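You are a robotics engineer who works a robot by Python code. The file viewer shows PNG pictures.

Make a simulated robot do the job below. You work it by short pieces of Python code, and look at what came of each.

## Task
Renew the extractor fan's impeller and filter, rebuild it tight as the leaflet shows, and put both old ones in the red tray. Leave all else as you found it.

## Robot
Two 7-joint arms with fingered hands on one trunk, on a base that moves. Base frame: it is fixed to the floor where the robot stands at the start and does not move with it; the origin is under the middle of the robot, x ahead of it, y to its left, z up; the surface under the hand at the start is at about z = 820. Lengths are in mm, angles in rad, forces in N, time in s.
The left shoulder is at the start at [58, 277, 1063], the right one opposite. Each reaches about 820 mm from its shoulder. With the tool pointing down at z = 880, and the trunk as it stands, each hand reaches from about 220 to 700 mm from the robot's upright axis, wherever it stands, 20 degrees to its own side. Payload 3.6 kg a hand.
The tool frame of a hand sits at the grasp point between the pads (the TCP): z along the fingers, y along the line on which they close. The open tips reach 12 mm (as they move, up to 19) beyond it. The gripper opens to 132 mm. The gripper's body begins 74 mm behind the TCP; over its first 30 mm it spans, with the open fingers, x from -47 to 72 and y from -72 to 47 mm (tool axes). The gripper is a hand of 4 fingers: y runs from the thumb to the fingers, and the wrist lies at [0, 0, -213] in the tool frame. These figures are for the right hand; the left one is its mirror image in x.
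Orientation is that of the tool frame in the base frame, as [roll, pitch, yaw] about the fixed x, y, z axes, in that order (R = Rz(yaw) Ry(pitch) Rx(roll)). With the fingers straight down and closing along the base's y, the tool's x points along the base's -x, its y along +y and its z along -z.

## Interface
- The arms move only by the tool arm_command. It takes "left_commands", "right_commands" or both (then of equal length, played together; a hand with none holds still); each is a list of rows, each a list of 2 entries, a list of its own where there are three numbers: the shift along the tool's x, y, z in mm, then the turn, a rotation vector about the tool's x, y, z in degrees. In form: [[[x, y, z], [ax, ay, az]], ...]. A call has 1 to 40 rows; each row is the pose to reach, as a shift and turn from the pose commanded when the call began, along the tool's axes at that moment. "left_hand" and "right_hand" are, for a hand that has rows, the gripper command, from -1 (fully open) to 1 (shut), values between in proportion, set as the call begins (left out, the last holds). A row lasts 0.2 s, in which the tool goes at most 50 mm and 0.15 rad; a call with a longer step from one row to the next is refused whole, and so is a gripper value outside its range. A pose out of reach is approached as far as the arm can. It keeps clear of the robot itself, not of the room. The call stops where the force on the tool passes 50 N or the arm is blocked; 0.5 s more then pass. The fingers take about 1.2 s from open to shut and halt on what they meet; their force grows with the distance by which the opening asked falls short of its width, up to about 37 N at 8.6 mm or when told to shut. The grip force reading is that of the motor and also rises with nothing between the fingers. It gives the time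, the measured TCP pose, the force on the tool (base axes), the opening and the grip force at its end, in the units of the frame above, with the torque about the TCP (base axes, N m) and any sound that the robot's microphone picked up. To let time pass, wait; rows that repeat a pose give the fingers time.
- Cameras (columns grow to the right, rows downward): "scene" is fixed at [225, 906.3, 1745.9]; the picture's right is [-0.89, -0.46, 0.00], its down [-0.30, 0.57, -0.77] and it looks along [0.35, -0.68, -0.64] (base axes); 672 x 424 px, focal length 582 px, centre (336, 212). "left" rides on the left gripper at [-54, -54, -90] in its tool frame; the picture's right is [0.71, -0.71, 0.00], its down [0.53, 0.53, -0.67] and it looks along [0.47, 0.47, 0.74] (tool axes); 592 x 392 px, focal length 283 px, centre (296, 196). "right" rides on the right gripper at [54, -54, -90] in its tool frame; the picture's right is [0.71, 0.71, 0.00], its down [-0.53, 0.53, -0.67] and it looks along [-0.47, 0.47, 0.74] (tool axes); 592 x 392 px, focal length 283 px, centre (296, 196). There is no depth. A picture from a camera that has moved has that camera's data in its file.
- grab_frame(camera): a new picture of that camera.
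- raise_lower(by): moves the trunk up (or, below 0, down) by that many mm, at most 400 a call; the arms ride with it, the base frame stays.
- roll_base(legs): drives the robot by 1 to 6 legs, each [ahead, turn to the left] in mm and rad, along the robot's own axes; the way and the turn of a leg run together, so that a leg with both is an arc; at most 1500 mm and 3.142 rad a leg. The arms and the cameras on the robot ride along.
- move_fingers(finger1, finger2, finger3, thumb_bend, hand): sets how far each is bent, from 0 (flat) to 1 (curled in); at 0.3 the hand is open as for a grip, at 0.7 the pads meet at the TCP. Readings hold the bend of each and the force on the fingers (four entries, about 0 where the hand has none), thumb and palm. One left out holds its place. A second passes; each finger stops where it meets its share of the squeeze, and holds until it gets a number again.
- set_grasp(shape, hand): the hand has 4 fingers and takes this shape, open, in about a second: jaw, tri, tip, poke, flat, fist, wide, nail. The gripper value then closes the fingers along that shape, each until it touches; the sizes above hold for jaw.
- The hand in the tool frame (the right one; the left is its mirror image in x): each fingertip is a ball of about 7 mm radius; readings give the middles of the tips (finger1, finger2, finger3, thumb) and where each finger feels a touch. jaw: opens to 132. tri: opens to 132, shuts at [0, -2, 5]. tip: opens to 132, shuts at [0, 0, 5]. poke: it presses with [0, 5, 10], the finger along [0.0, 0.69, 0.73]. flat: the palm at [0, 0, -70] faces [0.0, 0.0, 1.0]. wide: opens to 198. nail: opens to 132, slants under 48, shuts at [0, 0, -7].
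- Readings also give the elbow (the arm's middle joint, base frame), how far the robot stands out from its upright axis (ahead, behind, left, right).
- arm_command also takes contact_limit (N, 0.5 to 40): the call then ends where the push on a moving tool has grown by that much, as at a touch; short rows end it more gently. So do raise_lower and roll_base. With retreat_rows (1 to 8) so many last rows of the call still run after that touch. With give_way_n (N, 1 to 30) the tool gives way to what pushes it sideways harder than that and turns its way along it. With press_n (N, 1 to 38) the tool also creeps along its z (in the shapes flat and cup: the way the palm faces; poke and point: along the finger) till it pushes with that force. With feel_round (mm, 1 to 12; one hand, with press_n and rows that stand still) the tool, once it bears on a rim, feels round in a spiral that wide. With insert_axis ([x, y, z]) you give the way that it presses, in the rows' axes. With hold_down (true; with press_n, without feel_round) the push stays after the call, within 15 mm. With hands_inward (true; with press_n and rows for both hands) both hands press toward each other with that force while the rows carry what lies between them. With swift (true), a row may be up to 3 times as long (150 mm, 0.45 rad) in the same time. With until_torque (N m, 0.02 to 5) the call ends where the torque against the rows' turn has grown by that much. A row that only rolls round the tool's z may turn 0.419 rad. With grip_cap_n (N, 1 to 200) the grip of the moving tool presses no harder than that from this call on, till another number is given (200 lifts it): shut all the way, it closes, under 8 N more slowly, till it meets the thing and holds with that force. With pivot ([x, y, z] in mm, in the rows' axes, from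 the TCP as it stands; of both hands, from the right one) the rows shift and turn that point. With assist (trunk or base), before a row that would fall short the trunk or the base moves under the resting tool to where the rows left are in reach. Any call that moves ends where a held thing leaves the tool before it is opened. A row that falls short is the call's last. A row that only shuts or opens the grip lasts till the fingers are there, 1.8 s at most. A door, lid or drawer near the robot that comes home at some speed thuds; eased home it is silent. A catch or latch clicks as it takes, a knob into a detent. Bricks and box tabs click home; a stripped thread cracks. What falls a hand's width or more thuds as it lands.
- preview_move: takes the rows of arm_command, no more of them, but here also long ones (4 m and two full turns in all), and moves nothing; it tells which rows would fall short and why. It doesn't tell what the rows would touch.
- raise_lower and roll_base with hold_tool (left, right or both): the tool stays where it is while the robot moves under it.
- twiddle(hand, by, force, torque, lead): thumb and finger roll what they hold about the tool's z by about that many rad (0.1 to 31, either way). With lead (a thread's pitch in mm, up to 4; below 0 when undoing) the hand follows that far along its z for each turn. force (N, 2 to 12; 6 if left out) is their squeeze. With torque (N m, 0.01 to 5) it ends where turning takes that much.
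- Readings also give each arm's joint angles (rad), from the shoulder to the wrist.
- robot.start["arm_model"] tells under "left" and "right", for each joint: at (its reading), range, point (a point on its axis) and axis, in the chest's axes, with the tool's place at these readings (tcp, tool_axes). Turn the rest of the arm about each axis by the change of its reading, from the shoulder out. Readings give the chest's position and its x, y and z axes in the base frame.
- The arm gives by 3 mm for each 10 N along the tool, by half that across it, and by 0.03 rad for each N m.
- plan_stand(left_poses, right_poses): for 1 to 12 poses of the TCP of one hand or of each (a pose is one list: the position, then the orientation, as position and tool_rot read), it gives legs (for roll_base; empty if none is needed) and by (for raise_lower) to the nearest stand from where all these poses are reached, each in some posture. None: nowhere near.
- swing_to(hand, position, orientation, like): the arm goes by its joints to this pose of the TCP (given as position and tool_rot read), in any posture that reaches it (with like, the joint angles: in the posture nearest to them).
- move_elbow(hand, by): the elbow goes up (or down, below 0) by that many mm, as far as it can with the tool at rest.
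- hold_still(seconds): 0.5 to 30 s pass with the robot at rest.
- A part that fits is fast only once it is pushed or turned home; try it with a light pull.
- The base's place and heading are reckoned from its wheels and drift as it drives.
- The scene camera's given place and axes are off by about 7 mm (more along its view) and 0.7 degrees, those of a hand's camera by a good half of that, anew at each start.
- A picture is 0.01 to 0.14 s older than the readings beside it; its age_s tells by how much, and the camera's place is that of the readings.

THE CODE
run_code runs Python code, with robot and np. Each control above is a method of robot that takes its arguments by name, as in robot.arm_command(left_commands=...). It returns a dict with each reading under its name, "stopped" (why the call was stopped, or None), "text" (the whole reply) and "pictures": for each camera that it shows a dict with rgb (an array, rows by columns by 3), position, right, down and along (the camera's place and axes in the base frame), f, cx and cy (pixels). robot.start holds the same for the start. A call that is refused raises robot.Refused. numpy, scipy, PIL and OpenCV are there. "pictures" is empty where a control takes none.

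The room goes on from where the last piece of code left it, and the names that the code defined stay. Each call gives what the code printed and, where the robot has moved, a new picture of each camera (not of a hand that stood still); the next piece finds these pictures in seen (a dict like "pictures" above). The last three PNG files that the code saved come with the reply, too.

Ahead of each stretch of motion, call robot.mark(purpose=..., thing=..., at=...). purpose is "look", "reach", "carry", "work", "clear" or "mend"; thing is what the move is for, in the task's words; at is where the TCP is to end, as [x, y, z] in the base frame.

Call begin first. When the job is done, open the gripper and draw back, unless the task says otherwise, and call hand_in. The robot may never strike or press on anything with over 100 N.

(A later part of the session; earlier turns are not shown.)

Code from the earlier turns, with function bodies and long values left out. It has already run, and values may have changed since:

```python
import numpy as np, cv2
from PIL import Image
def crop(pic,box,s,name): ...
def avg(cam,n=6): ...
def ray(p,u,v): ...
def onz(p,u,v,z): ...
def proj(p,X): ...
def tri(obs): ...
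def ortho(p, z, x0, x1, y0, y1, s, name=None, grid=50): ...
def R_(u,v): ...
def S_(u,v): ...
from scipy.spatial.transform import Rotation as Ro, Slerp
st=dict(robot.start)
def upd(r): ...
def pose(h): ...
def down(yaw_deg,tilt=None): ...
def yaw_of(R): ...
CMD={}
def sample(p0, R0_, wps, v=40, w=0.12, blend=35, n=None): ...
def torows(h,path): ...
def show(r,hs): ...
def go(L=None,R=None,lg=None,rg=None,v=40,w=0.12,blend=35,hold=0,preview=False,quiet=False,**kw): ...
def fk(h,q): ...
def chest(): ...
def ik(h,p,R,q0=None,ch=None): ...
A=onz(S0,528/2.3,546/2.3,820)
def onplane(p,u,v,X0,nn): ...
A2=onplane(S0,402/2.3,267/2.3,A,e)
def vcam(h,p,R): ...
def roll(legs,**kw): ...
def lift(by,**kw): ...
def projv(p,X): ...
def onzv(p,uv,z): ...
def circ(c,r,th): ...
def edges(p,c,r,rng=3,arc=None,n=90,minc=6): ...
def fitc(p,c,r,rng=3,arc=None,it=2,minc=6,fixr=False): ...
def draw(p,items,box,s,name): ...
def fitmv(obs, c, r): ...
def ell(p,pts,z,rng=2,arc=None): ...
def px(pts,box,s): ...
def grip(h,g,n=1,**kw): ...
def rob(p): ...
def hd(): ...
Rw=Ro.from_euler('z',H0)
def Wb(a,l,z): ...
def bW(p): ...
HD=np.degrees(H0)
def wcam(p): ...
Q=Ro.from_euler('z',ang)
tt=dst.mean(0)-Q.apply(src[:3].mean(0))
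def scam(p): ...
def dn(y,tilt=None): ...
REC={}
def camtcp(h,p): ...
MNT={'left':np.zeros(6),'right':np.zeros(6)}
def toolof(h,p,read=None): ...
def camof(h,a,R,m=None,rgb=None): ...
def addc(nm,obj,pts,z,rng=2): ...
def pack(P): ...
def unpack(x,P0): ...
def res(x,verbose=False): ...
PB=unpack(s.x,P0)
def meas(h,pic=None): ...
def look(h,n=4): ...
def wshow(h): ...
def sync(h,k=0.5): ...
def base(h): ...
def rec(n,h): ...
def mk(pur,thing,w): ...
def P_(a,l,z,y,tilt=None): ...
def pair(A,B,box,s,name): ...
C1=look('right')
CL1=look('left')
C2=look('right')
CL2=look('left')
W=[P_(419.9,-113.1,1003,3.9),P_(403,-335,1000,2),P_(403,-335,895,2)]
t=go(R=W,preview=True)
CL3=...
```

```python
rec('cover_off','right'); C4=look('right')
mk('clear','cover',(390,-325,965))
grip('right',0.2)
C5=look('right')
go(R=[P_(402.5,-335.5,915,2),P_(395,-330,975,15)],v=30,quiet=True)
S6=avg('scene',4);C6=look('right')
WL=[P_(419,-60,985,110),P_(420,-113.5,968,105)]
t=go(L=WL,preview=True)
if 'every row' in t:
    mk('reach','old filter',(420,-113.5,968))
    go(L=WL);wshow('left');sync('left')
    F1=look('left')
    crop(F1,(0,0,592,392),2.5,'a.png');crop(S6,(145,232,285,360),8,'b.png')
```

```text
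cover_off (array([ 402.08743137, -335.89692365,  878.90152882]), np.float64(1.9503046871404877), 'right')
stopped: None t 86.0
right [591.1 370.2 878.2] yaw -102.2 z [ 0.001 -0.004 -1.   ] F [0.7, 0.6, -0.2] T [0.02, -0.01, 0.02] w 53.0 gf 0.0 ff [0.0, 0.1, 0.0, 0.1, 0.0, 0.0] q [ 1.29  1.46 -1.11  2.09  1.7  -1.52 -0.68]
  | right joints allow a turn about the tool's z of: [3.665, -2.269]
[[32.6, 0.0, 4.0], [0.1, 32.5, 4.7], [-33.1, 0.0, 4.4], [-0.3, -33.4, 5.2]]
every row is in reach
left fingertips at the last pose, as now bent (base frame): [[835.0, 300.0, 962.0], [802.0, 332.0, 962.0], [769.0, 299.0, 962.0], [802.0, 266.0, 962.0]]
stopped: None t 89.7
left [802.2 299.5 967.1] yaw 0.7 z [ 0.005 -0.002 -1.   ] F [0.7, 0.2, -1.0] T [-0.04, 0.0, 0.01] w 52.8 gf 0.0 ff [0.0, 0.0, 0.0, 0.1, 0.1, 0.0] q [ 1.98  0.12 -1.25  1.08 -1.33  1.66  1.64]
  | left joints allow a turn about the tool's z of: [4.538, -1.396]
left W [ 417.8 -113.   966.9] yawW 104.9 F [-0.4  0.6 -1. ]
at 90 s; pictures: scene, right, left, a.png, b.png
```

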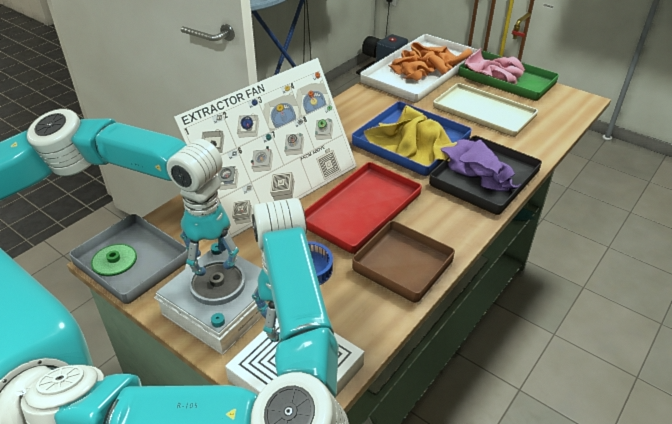

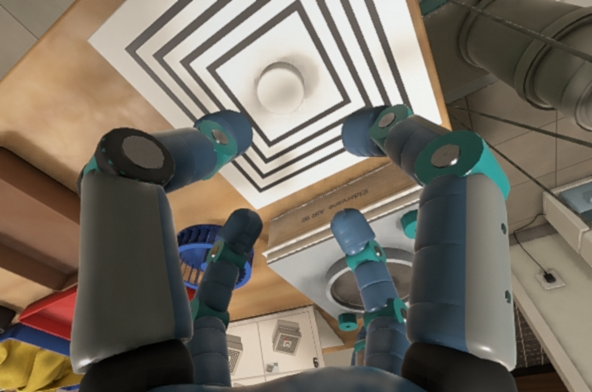

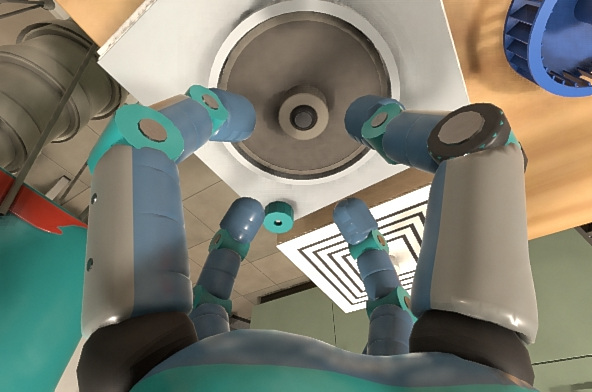

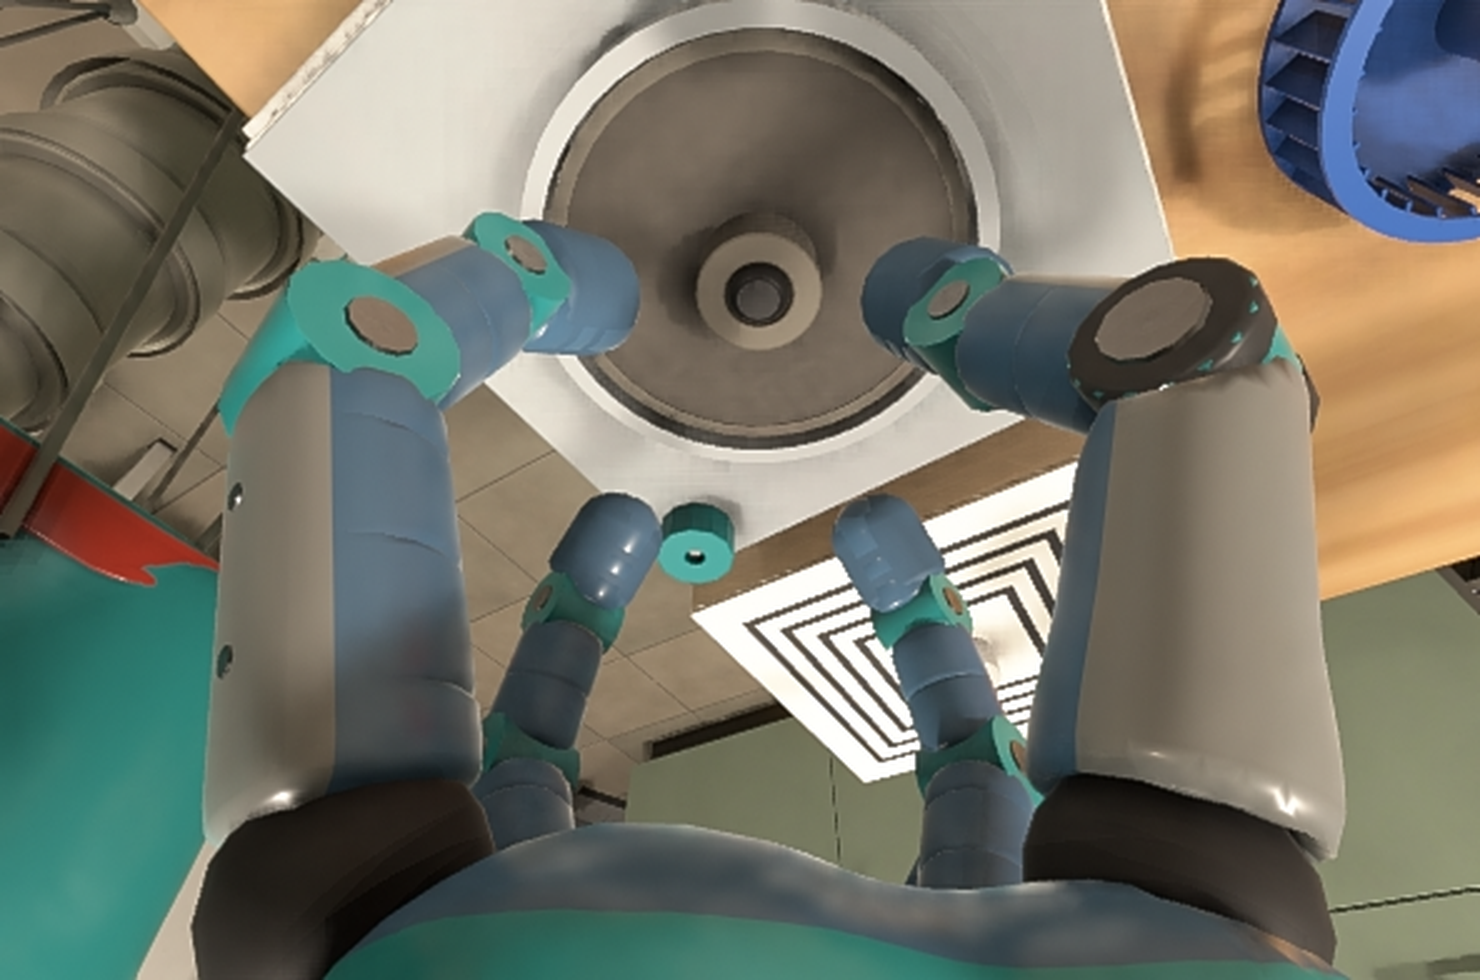

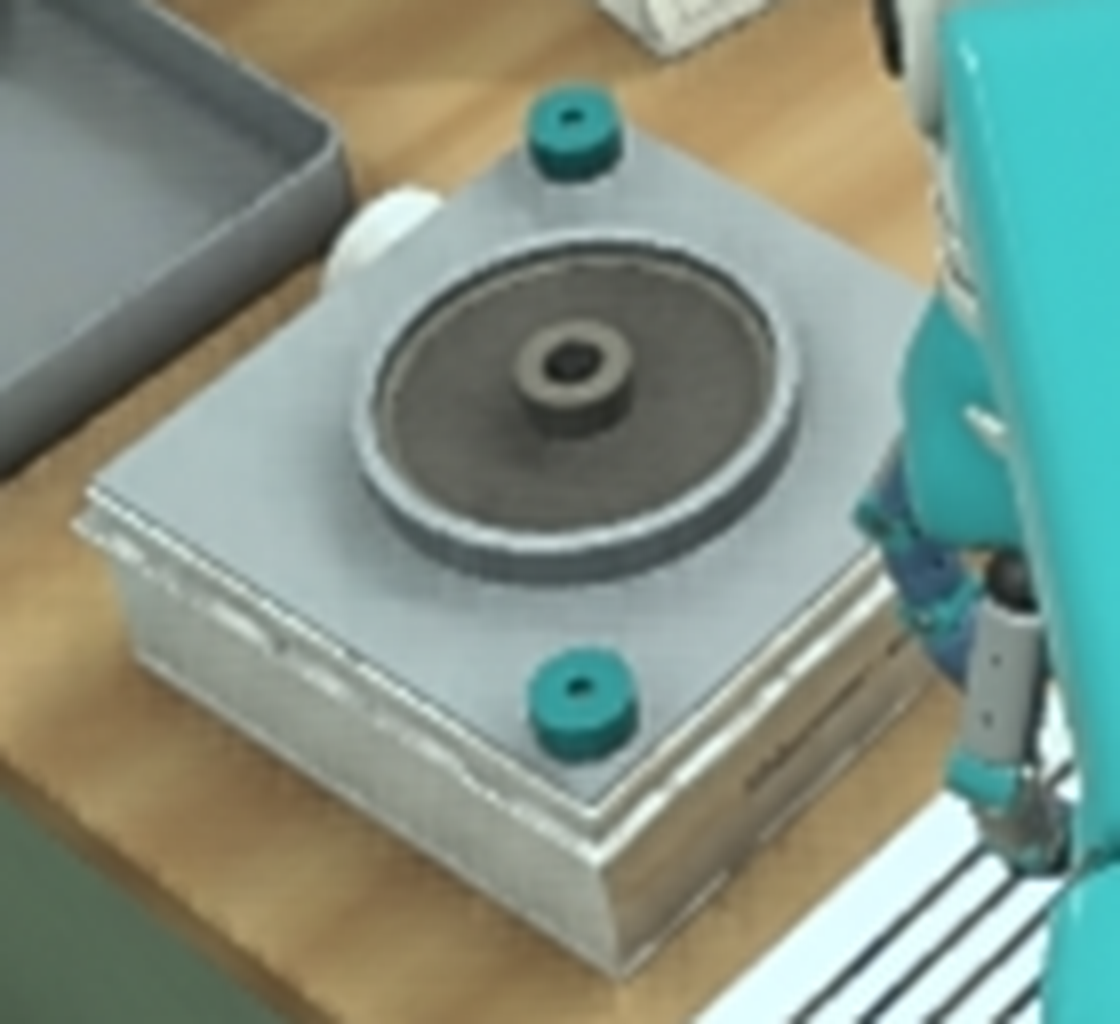

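```python
def zfromr(p,pts,z,r,rng=2):
    c,r0,E,m=ell(p,np.array(pts,float),z,rng=rng); o=np.array(p['position']); c2=o+(c-o)*r/r0; return c2,E,m
c,Ek,m=zfromr(F1,px([(696,291),(822,291),(759,232),(759,349)],(0,0),2.5),913,13.76);print('knob',c,m)
c,Ep,m=zfromr(F1,px([(572,210),(957,210),(765,48),(765,425)],(0,0),2.5),900,44.35);print('pad',c,m)
c,r,Er,m=ell(F1,px([(523,210),(1000,210),(760,461),(640,45)],(0,0),2.5),902);print('ring out',c,r,m)
c,r,Er2,m=ell(CL3,px([(432,810),(700,660),(700,912),(480,715),(500,885)],(240,170),6),902,rng=1);print('ring out',c,r,m)
print('ring mv',fitmv([(F1,Er),(CL3,Er2)],c,r))
crop(C6,(320,180,440,350),6,'a.png');crop(C5,(480,270,592,392),8,'b.png')
print('knob',tri([(F1,759/2.5,294/2.5),(CL3,240+703/6,170+840/6)]))
print('nutA',tri([(F1,697/2.5,556/2.5),(CL3,240+438/6,170+968/6),(C5,549,332)]))
print('nutB',tri([(C6,347.7,326),(CL3,240+1053/6,170+565/6)]))
```

```text
knob [ 420.59345445 -114.01323753  912.31312356] 0.06330975779206316
pad [ 420.71227081 -113.99020075  901.2321676 ] 0.12154757211807166
ring out [ 419.81817177 -115.62761846  902.        ] 54.68700491549079 0.06908223038694672
ring out [ 416.58169957 -119.19994934  902.        ] 52.51339130854388 0.42605384826536863
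ring mv (array([ 416.98, -115.31,  903.89,   52.16]), np.float64(1.01))
knob (array([ 419.33869638, -114.08826091,  912.75699607]), [array([-1.9,  1.8]), array([ 1.1, -0.5])])
nutA (array([ 356.40711468, -185.90983223,  904.07657754]), [array([-1.7,  1.2]), array([ 1.2, -0.3]), array([-0., -1.])])
nutB (array([482.45880121, -42.84878233, 904.98338758]), [array([ 0.6, -0.6]), array([1.1, 0.4])])
at 90 s; pictures: a.png, b.png
```

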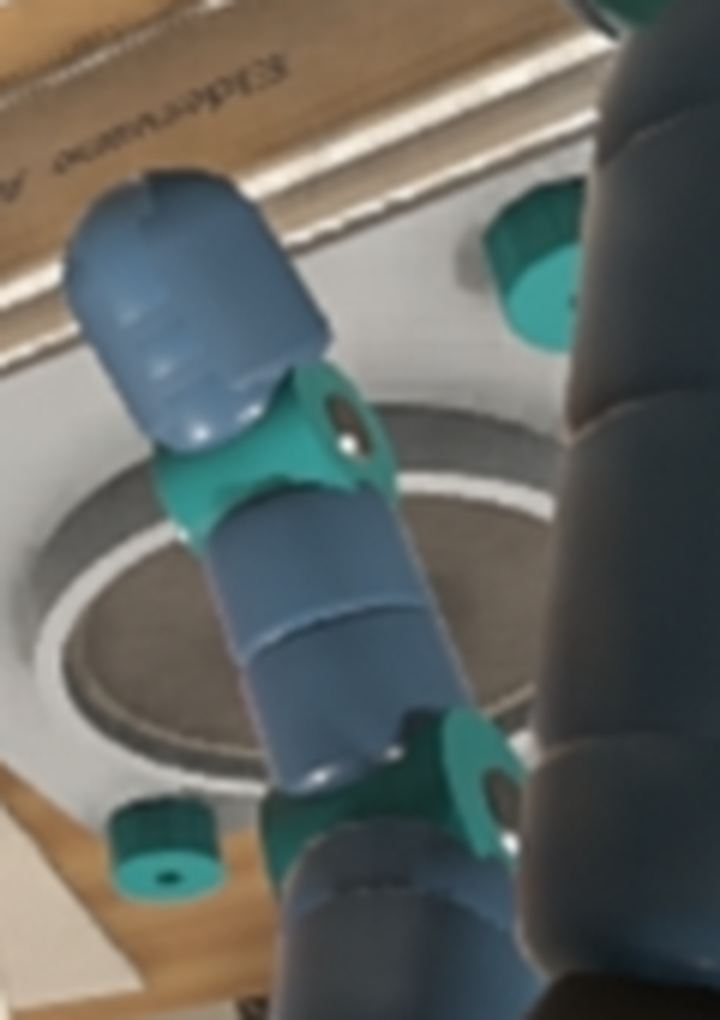

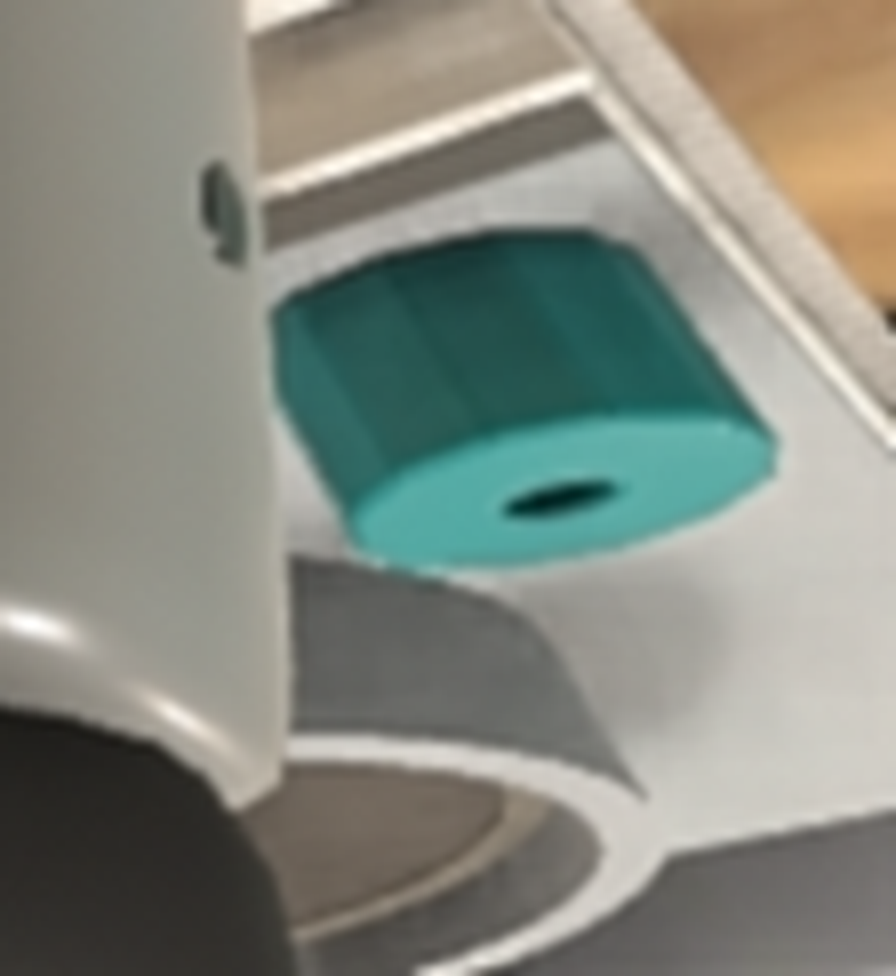

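```python
mk('reach','old filter',(420.5,-114,914))
go(L=[P_(420.5,-114,935,105),P_(420.5,-114,914,105)],v=15,blend=10);wshow('left')
F2=look('left')
grip('left',1,grip_cap_n=14);rec('filter_on','left')
F3=look('left')
mk('work','old filter',(420.5,-114,935))
go(L=[P_(420.5,-114,936,105)],v=5,contact_limit=15);wshow('left');print(st['left_fingertips'])
F4=look('left')
pair(F3,F4,(150,0,450,300),2.6,'a.png')
```

```text
stopped: None t 91.2
left [801.3 298.8 914.2] yaw 0.8 z [ 0.001  0.007 -1.   ] F [0.1, -0.7, 0.0] T [-0.01, 0.01, -0.01] w 52.8 gf 0.1 ff [0.0, 0.0, 0.0, 0.0, 0.1, 0.0] q [ 1.89  0.11 -1.31  1.13 -1.38  1.57  1.66]
  | left joints allow a turn about the tool's z of: [4.538, -1.222]
left W [ 419.6 -113.4  914.6] yawW 104.9 F [0.7 0.3 0. ]
stopped: None t 93.2
left [801.4 298.8 914.2] yaw 0.8 z [ 0.001  0.007 -1.   ] F [-0.2, -0.3, 0.7] T [0.0, -0.01, 0.0] w 23.1 gf 13.9 ff [11.2, 11.4, 11.5, 0.0, 11.0, 0.0] q [ 1.89  0.11 -1.31  1.13 -1.38  1.57  1.66]
  | left joints allow a turn about the tool's z of: [4.538, -1.222]
[[-15.5, 0.0, 3.3], [-0.1, 15.9, 3.6], [15.7, 0.0, 4.0], [0.2, -16.0, 3.6]]
filter_on (array([ 419.61969255, -113.30322769,  914.63504615]), np.float64(104.9570021046153), 'left')
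stopped: None t 94.8
left [801.1 299.4 935.8] yaw 0.7 z [ 0.002  0.004 -1.   ] F [-0.3, -1.0, -1.0] T [-0.03, 0.0, -0.01] w 23.1 gf 14.0 ff [11.2, 11.3, 11.5, 0.1, 10.9, 0.1] q [ 1.92  0.12 -1.28  1.11 -1.36  1.6   1.65]
  | left joints allow a turn about the tool's z of: [4.538, -1.396]
left W [ 420.  -114.2  935.9] yawW 104.9 F [ 1. -0. -1.]
[[-15.5, 0.0, 3.3], [-0.1, 15.9, 3.6], [15.7, 0.0, 4.0], [0.2, -16.0, 3.6]]
at 95 s; pictures: scene, left, a.png
```

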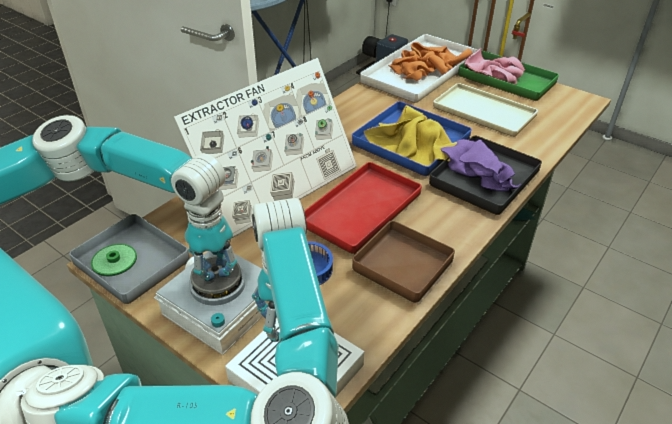

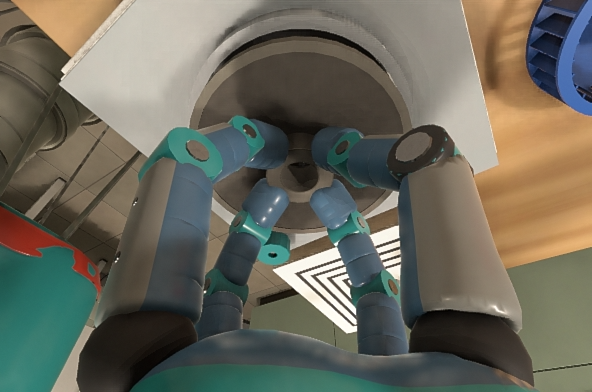

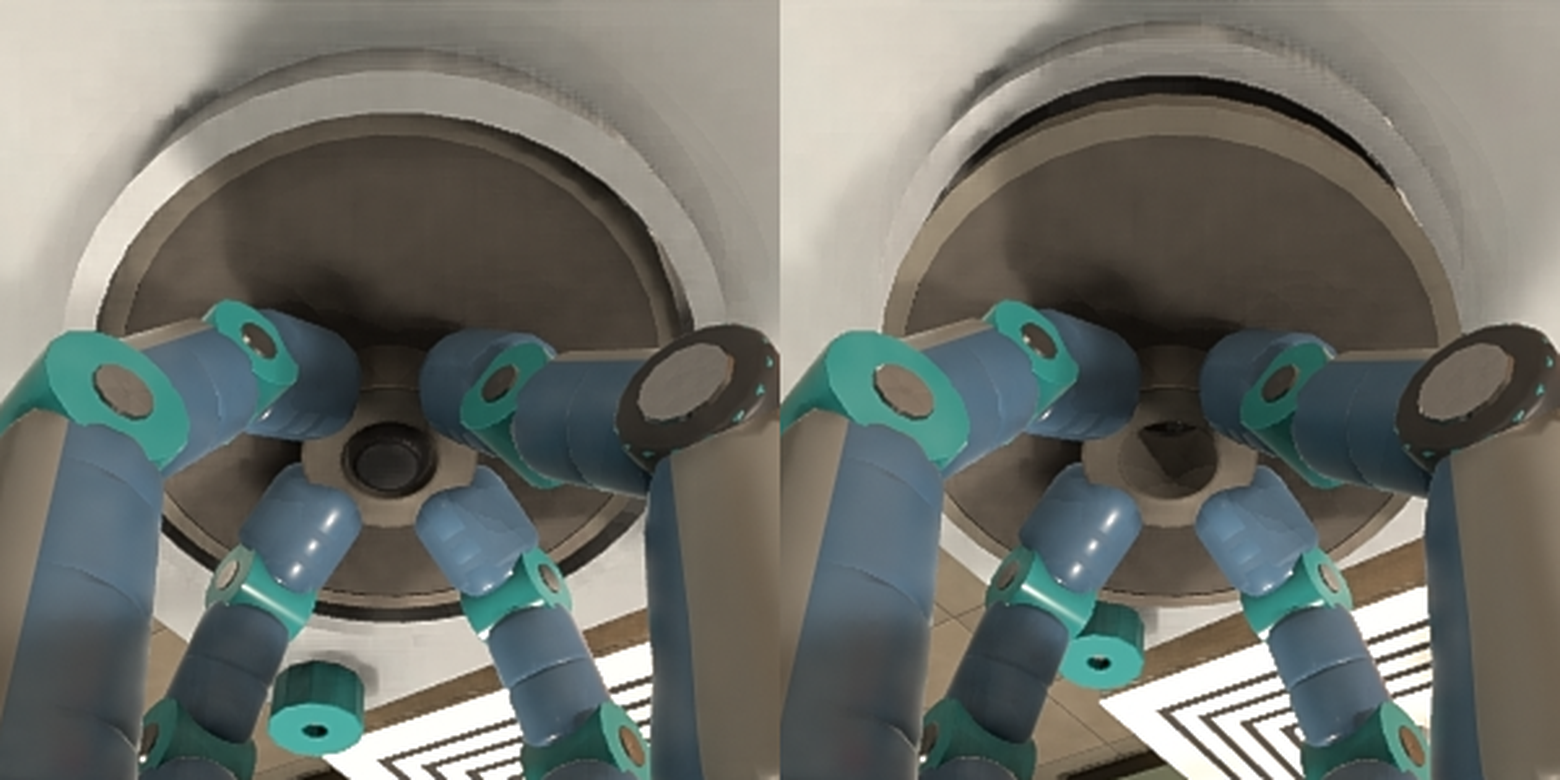

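```python
ortho(CL3,823,270,640,-40,280,2.6,'a.png',25)
ortho(CL3,850,270,640,-40,280,2.6,'b.png',25)
print(bW(Q.apply(A)+tt),bW(Q.apply(A2)+tt))
```

```text
[581.35308295  41.12389432 820.        ] [ 599.40891631  197.97939308 1078.65758798]
at 95 s; pictures: a.png, b.png
```

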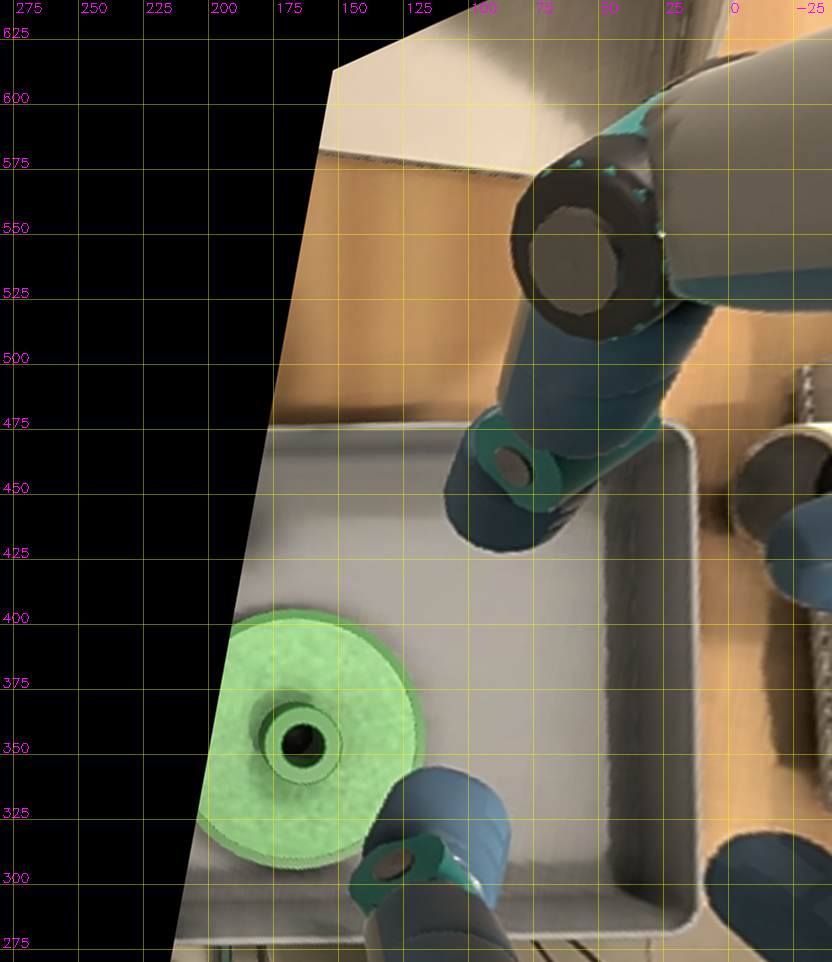

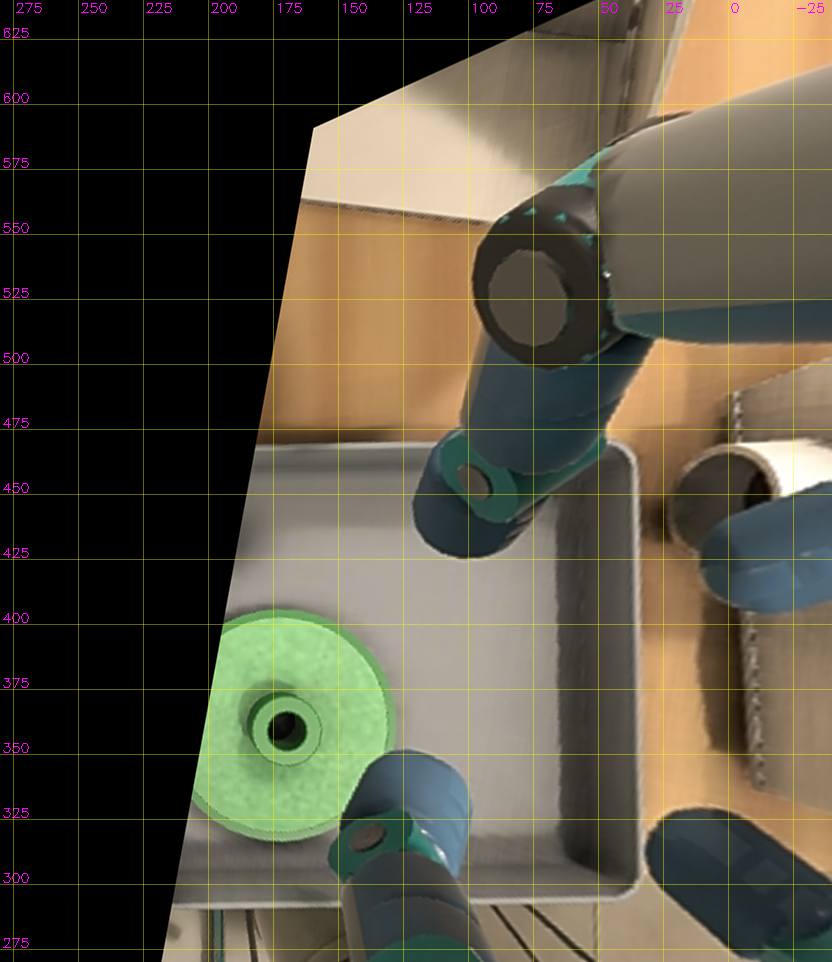

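```python
W=[P_(430,-108,955,100),P_(566,-35,945,50),P_(566,-35,856,45)]
t=go(L=W,preview=True)
if 'every row' in t:
    mk('carry','old filter',(566,-35,842))
    go(L=W,v=30,blend=22)
    go(L=[P_(566,-35,833,45)],v=5,contact_limit=2.5);wshow('left')
```

```text
left hand would fall short: row 8, 9, 10, 11, 12 (row 8: the arm would meet the robot's body; short by 5.0 mm and 0.035 rad; the last pose is in reach with the trunk moved by -50.0 mm; with assist the robot looks for a place from which the rows are in reach)
left fingertips at the last pose, as now bent (base frame): [[849.0, 124.0, 852.0], [855.0, 146.0, 852.0], [833.0, 151.0, 852.0], [828.0, 130.0, 852.0]]
at 95 s; pictures: scene
```

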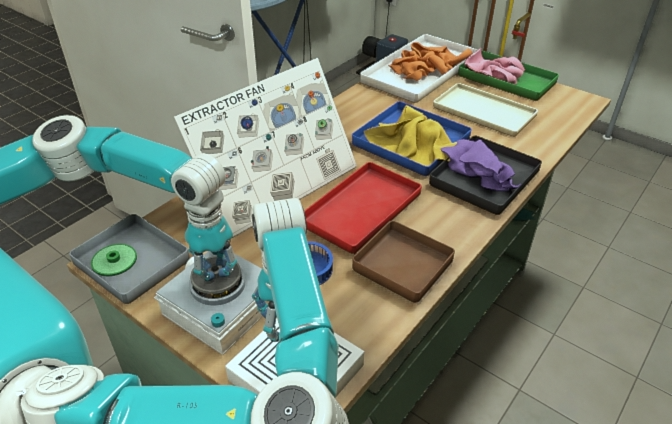

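```python
for a,l in ((560,-25),(556,-22)):
  for y in (45,75):
    print(a,l,y); t=go(L=[P_(430,-105,950,100),P_(a-10,l,925,y+5),P_(a,l,885,y),P_(a,l,838,y)],preview=True)
```

```text
560 -25 45
every row is in reach
left fingertips at the last pose, as now bent (base frame): [[861.0, 127.0, 834.0], [866.0, 149.0, 834.0], [844.0, 155.0, 834.0], [839.0, 133.0, 834.0]]
560 -25 75
every row is in reach
left fingertips at the last pose, as now bent (base frame): [[866.0, 133.0, 834.0], [860.0, 155.0, 834.0], [839.0, 149.0, 834.0], [845.0, 127.0, 834.0]]
556 -22 45
every row is in reach
left fingertips at the last pose, as now bent (base frame): [[865.0, 130.0, 834.0], [870.0, 152.0, 834.0], [848.0, 158.0, 834.0], [843.0, 136.0, 834.0]]
556 -22 75
every row is in reach
left fingertips at the last pose, as now bent (base frame): [[870.0, 136.0, 834.0], [864.0, 158.0, 834.0], [842.0, 152.0, 834.0], [849.0, 130.0, 834.0]]
at 95 s; pictures: scene
```

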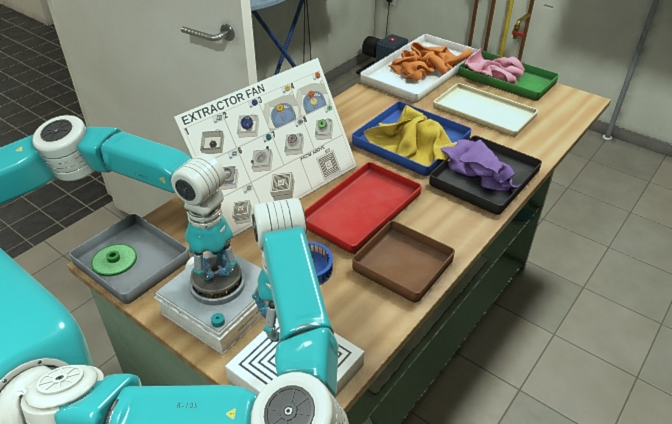

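```python
W=[P_(430,-105,950,100),P_(556,-25,940,50),P_(560,-25,915,45),P_(560,-25,856,45)]
t=go(L=W,preview=True,v=30,blend=15)
if 'every row' in t:
    mk('carry','old filter',(560,-25,842))
    go(L=W,v=30,blend=15)
    go(L=[P_(560,-25,833,45)],v=5,contact_limit=2.5);wshow('left')
```

```text
every row is in reach
left fingertips at the last pose, as now bent (base frame): [[861.0, 127.0, 852.0], [866.0, 149.0, 852.0], [844.0, 155.0, 852.0], [839.0, 133.0, 852.0]]
stopped: None t 98.1
left [851.7 141.4 854.4] yaw -59.5 z [ 0.002  0.005 -1.   ] F [0.8, 0.0, -0.4] T [-0.03, -0.03, -0.01] w 23.1 gf 13.8 ff [12.0, 10.8, 11.2, 0.1, 10.6, 0.0] q [ 1.74  0.09 -1.34  0.61 -1.48  1.54  0.07]
  | left joints allow a turn about the tool's z of: [2.967, -2.967]
stopped: stopped in row 6 (left hand): the force on the tool changed by as much as was asked; the commanded pose now lies on the row's line, as far along as the tool got t 99.9
left [853.1 140.9 840.3] yaw -59.5 z [ 0.002  0.002 -1.   ] F [-0.4, 0.6, 0.4] T [0.03, -0.01, 0.03] w 23.1 gf 13.6 ff [12.7, 11.2, 12.0, 0.1, 10.8, 0.0] q [ 1.72  0.08 -1.35  0.61 -1.49  1.52  0.06]
  | left joints allow a turn about the tool's z of: [2.967, -2.967]
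  | stopped in row 6 (left hand): the force on the tool changed by as much as was asked; the commanded pose now lies on the row's line, as far along as the tool got
left W [559.6 -24.7 839.7] yawW 44.8 F [-0.5 -0.5  0.4]
at 100 s; pictures: scene, left
```

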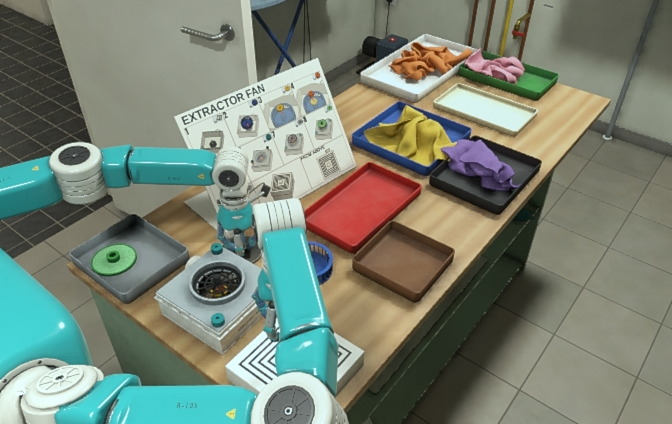

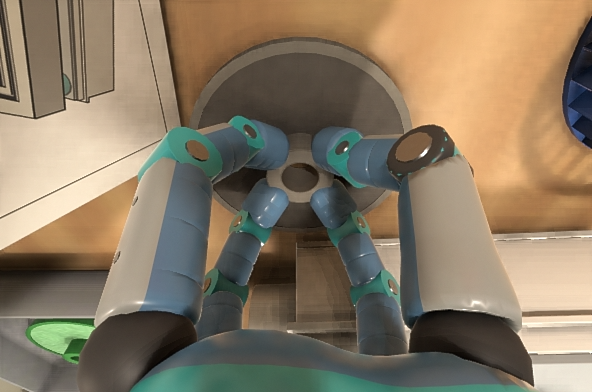

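```python
rec('oldfilter','left')
mk('clear','old filter',(420,130,985))
grip('left',0.4)
WL=[P_(560,-25,915,45),P_(545,-15,950,55),P_(470,60,985,90),P_(410,150,985,128)]
pr=bW(base('right')[0])
t=go(L=WL,preview=True)
if 'every row' in t:
    go(L=WL[:2],v=35,blend=15,quiet=True)
    WR=[P_(420.3,-114,965,10)]
    mk('reach','guard',(420.3,-114,965))
    go(L=WL[2:],R=WR,lg=-1,rg=0.4,v=35);wshow('left');wshow('right');sync('left');sync('right')
    D1=look('right');DL1=look('left')
    crop(D1,(0,0,592,392),2.5,'a.png');crop(DL1,(200,220,400,380),6,'b.png')
```

```text
oldfilter (array([559.62067424, -24.66696068, 839.74108726]), np.float64(44.75382392805349), 'left')
stopped: None t 101.4
left [851.3 141.  840.3] yaw -59.5 z [ 0.001  0.004 -1.   ] F [-0.4, 0.6, -0.4] T [0.02, 0.0, -0.01] w 40.2 gf 0.1 ff [0.1, 0.0, 0.1, 0.1, 0.0, 0.0] q [ 1.72  0.08 -1.35  0.6  -1.49  1.52  0.06]
  | left joints allow a turn about the tool's z of: [2.967, -2.967]
[[-25.5, 0.3, 5.4], [0.0, 26.9, 4.4], [26.5, -0.4, 4.6], [-0.5, -25.7, 5.1]]
every row is in reach
left fingertips at the last pose, as now bent (base frame): [[1084.0, 255.0, 978.0], [1050.0, 269.0, 978.0], [1037.0, 234.0, 978.0], [1071.0, 221.0, 978.0]]
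stopped: None t 106.1
left [1060.   244.3  983.6] yaw 24.0 z [-0.002 -0.005 -1.   ] F [-0.1, 0.2, -0.7] T [-0.01, -0.02, -0.02] w 131.2 gf 0.0 ff [0.0, 0.1, 0.0, 0.0, 0.0, 0.1] q [ 1.82  0.98 -1.25  1.91 -1.22  1.63  2.  ]
right [801.2 299.  964.9] yaw -94.1 z [-0.003 -0.002 -1.   ] F [0.5, 0.4, 0.0] T [0.0, 0.01, 0.05] w 40.3 gf 0.0 ff [0.1, 0.0, 0.1, 0.0, 0.0, 0.1] q [ 1.68  0.83 -1.11  1.84  1.79 -1.73 -0.35]
  | left joints allow a turn about the tool's z of: [5.061, -1.047]
  | right joints allow a turn about the tool's z of: [3.491, -2.618]
left W [408.7 150.  983.3] yawW 128.3 F [-0.2 -0.1 -0.7]
right W [ 419.4 -113.4  966.1] yawW 10.2 F [-0.5  0.4  0. ]
at 106 s; pictures: scene, right, left, a.png, b.png
```

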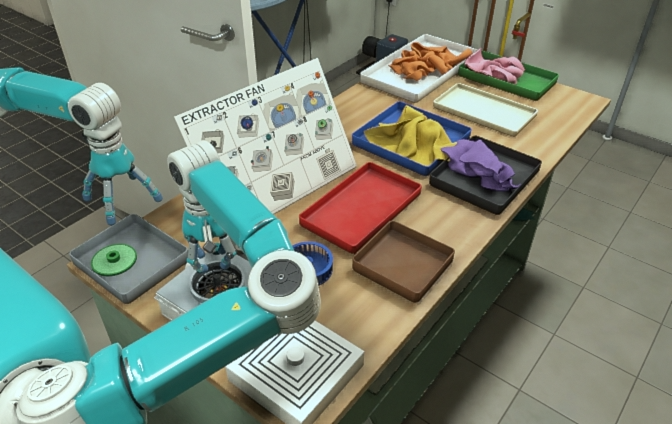

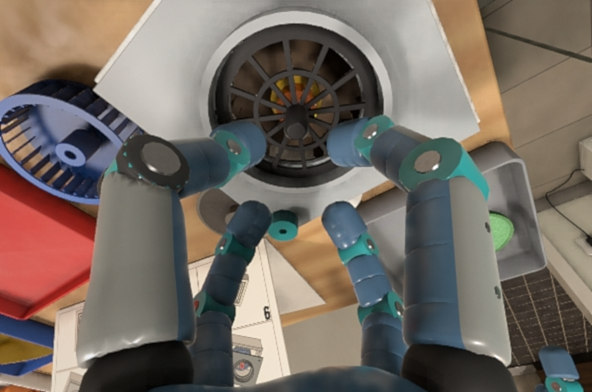

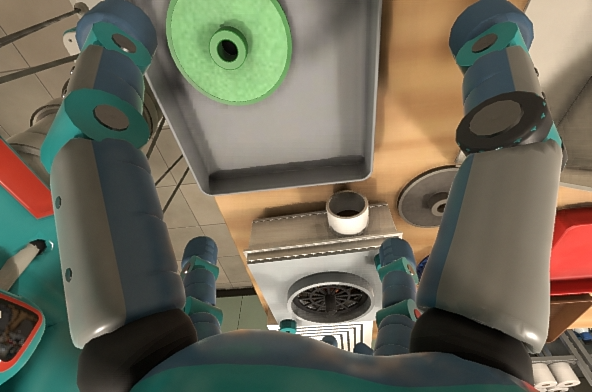

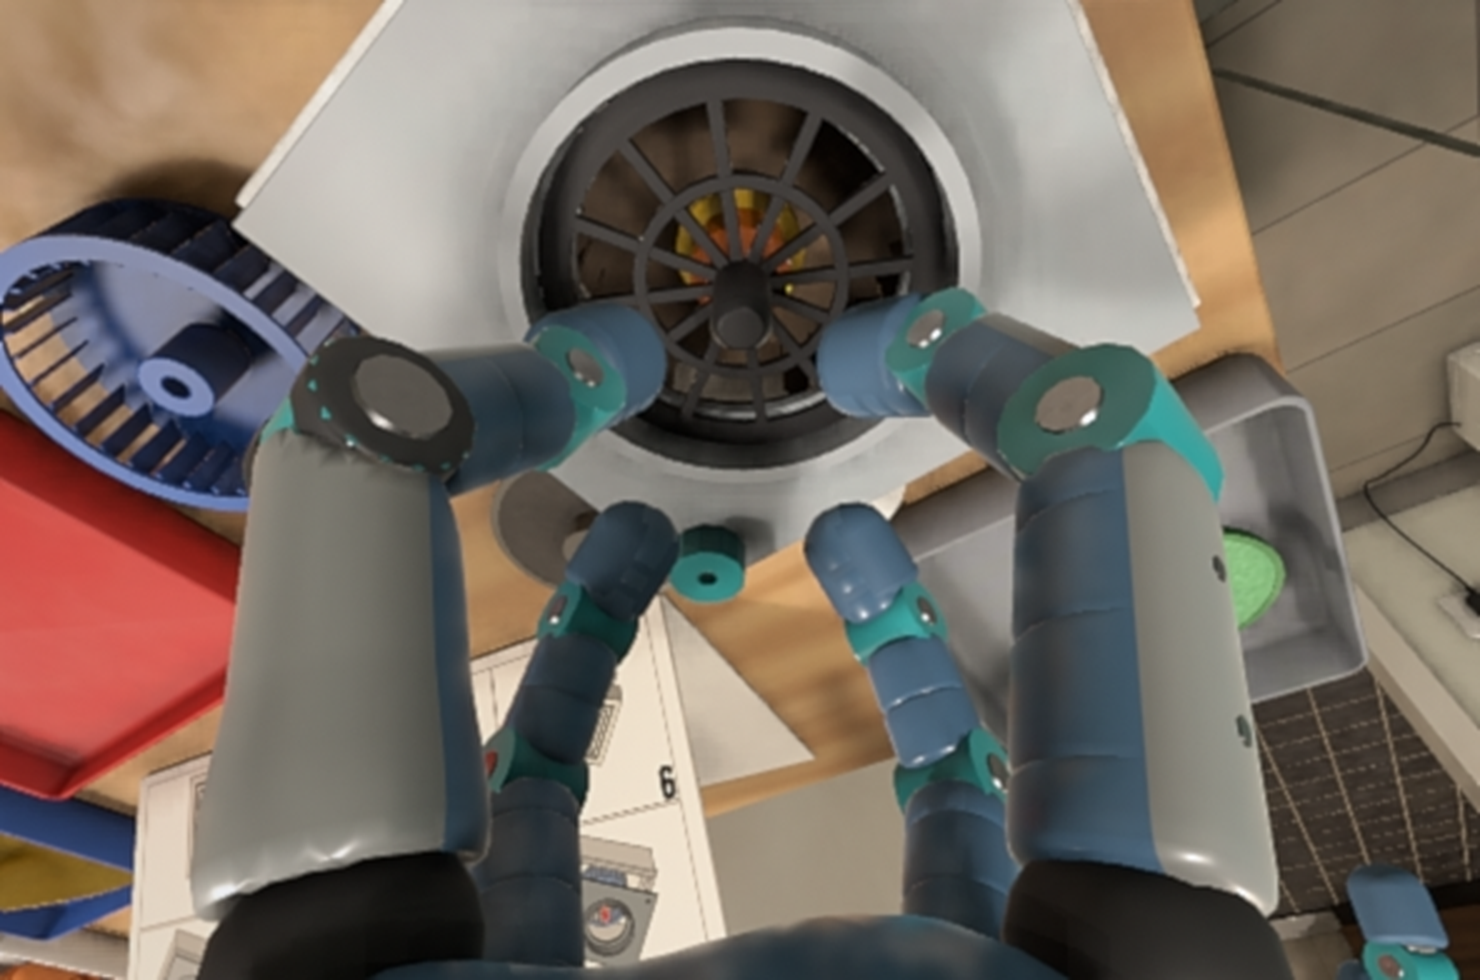

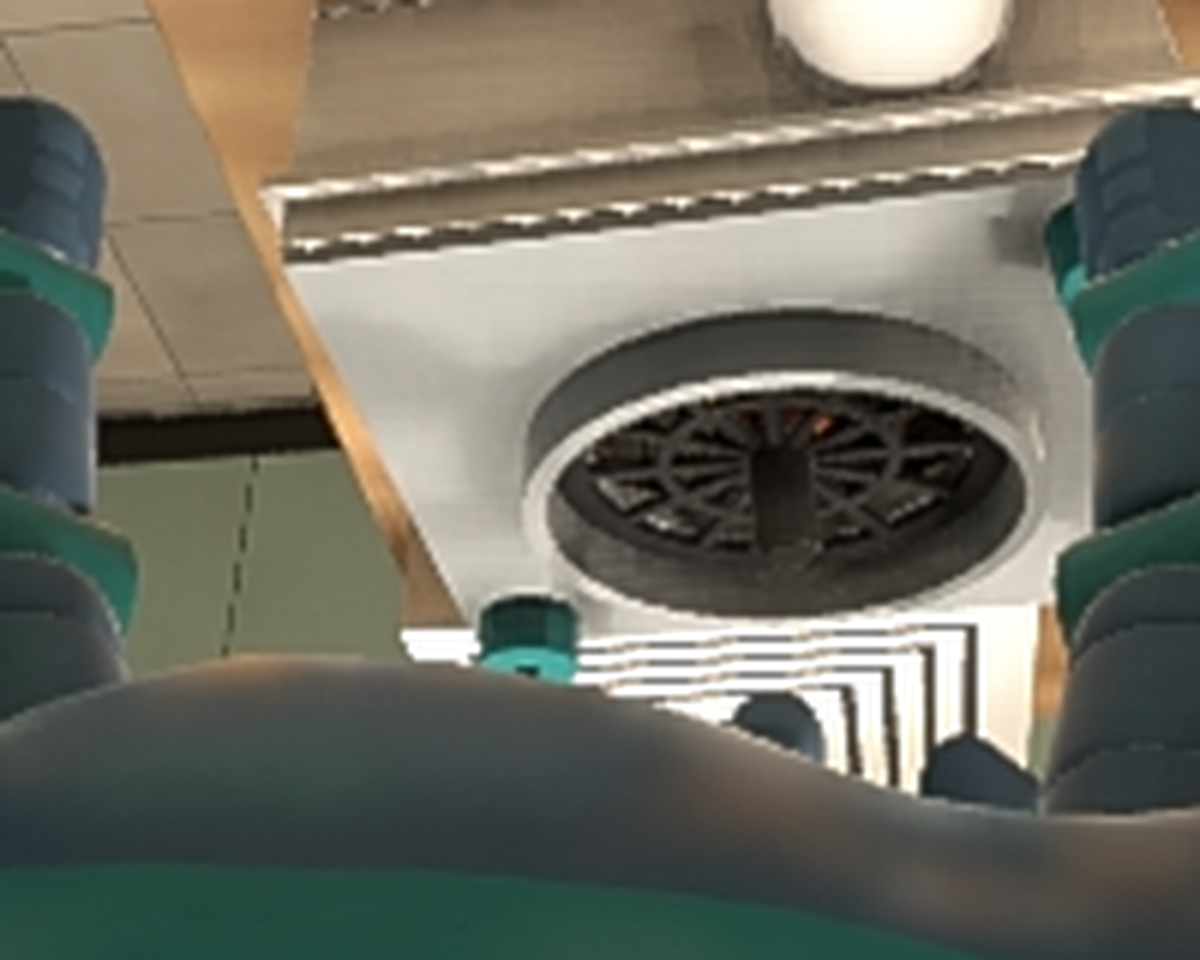

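```python
print('pin top',tri([(D1,740/2.5,325/2.5),(DL1,200+790/6,220+555/6),(F1,759/2.5,295/2.5)]))
c,r,Er3,m=ell(D1,px([(497,250),(981,250),(740,27),(740,484)],(0,0),2.5),905);print('ring',c,r,m)
c,r,Er4,m=ell(D1,px([(520,260),(958,260),(740,60),(740,470)],(0,0),2.5),905);print('ring in',c,r,m)
c,r,Er5,m=ell(DL1,px([(524,510),(1040,480),(800,370),(780,625)],(200,220),6),905,rng=1);print('ringL',c,r,m)
c,r,E,m=ell(F1,px([(523,210),(1000,210),(760,461),(640,45)],(0,0),2.5),905);print('ringF1',c,r,m)
for z in (894,897,900): 
    c,r,E,m=ell(D1,px([(634,275),(848,275),(740,175),(740,378)],(0,0),2.5),z);print('guard mid ring',c,r,m)
print('nutB',tri([(C6,347.7,326),(CL3,240+1053/6,170+565/6),(D1,707/2.5,578/2.5)]))
for n,(u,v) in dict(fr=(234,225),nl=(1200,326)).items(): print(n,onz(D1,u/2.5,v/2.5,892))
print(tri([(D1,1200/2.5,326/2.5),(DL1,200+286/6,220+265/6),(F1,244/2.5,155/2.5)]))
```

```text
pin top (array([ 420.1717555 , -112.58133632,  914.68137303]), [array([-1.1, -0.2]), array([0.4, 0. ]), array([-1.9,  0.1])])
ring [ 420.08901747 -111.89490715  905.        ] 54.74405515127495 0.07033421227458803
ring in [ 420.14281557 -111.92563576  905.        ] 49.94496573959262 0.07828290240722424
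ringL [ 419.23237372 -114.45365095  905.        ] 53.79945623603877 0.24095168118040178
ringF1 [ 420.47006695 -114.37252138  905.        ] 53.6318045387894 0.06799675068174338
guard mid ring [ 420.19058065 -110.99074768  894.        ] 26.30421031448576 0.16160618272327731
guard mid ring [ 419.35845704 -112.18379826  897.        ] 25.81516868038861 0.1576314102300298
guard mid ring [ 418.52586829 -113.37877448  900.        ] 25.32449327844584 0.15295405999977696
nutB (array([482.44987025, -41.43102165, 905.51584202]), [array([1.1, 0.3]), array([1.4, 0.1]), array([-0.5, -1.2])])
fr [ 509.1818794  -190.67101667  892.        ]
nl [329.8895557  -34.28386201 892.        ]
(array([331.43304392, -35.68066447, 891.39254049]), [array([-3.5, -0.8]), array([-0.3,  0.3]), array([-3.7, -0.2])])
at 106 s; pictures: none, as the robot has not moved
```

```python
mk('reach','guard',(420,-113,913))
go(R=[P_(420,-113,932,10),P_(420,-113,913,10)],v=15,blend=10);wshow('right')
D2=look('right')
grip('right',1,grip_cap_n=12);rec('guard_on','right')
D3=look('right')
mk('work','guard',(420,-113,932))
go(R=[P_(420,-113,932,10)],v=5,contact_limit=12);wshow('right');print(st['right_fingertips'])
D4=look('right')
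pair(D2,D4,(150,0,450,300),2.6,'a.png')
```

```text
stopped: None t 107.7
right [800.3 298.8 913.3] yaw -94.1 z [-0.002 -0.002 -1.   ] F [-0.3, 0.4, -1.4] T [0.01, -0.02, -0.01] w 40.3 gf 0.1 ff [0.1, 0.0, 0.0, 0.0, 0.0, 0.0] q [ 1.59  0.81 -1.16  1.88  1.69 -1.66 -0.34]
  | right joints allow a turn about the tool's z of: [3.316, -2.618]
right W [ 419.8 -114.5  913.5] yawW 10.2 F [-0.3 -0.4 -1.4]
stopped: None t 109.4
right [800.  299.1 913.8] yaw -94.1 z [-0.002 -0.002 -1.   ] F [-1.0, -0.1, 0.3] T [-0.04, 0.0, -0.02] w 7.8 gf 8.4 ff [4.4, 4.5, 4.9, 0.0, 5.7, 0.1] q [ 1.59  0.81 -1.16  1.88  1.7  -1.66 -0.33]
  | right joints allow a turn about the tool's z of: [3.316, -2.618]
[[12.5, -0.3, 4.5], [0.3, 11.5, 6.3], [-10.8, -0.1, 6.0], [-0.1, -11.2, 6.2]]
guard_on (array([ 419.85365309, -114.53875208,  914.24827807]), np.float64(10.242592430132959), 'right')
stopped: None t 111.0
right [801.8 296.9 933.6] yaw -94.1 z [-0.002 -0.002 -1.   ] F [-0.2, -0.6, -0.7] T [-0.04, 0.0, 0.01] w 7.9 gf 8.3 ff [7.3, 8.3, 8.5, 0.0, 8.8, 0.0] q [ 1.62  0.82 -1.14  1.86  1.73 -1.69 -0.34]
  | right joints allow a turn about the tool's z of: [3.316, -2.618]
right W [ 420.7 -112.9  933.5] yawW 10.2 F [ 0.6 -0.  -0.7]
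[[12.5, -0.3, 4.5], [-0.1, 11.9, 6.0], [-10.8, -0.1, 6.0], [-0.4, -10.5, 5.3]]
at 111 s; pictures: scene, right, a.png
```

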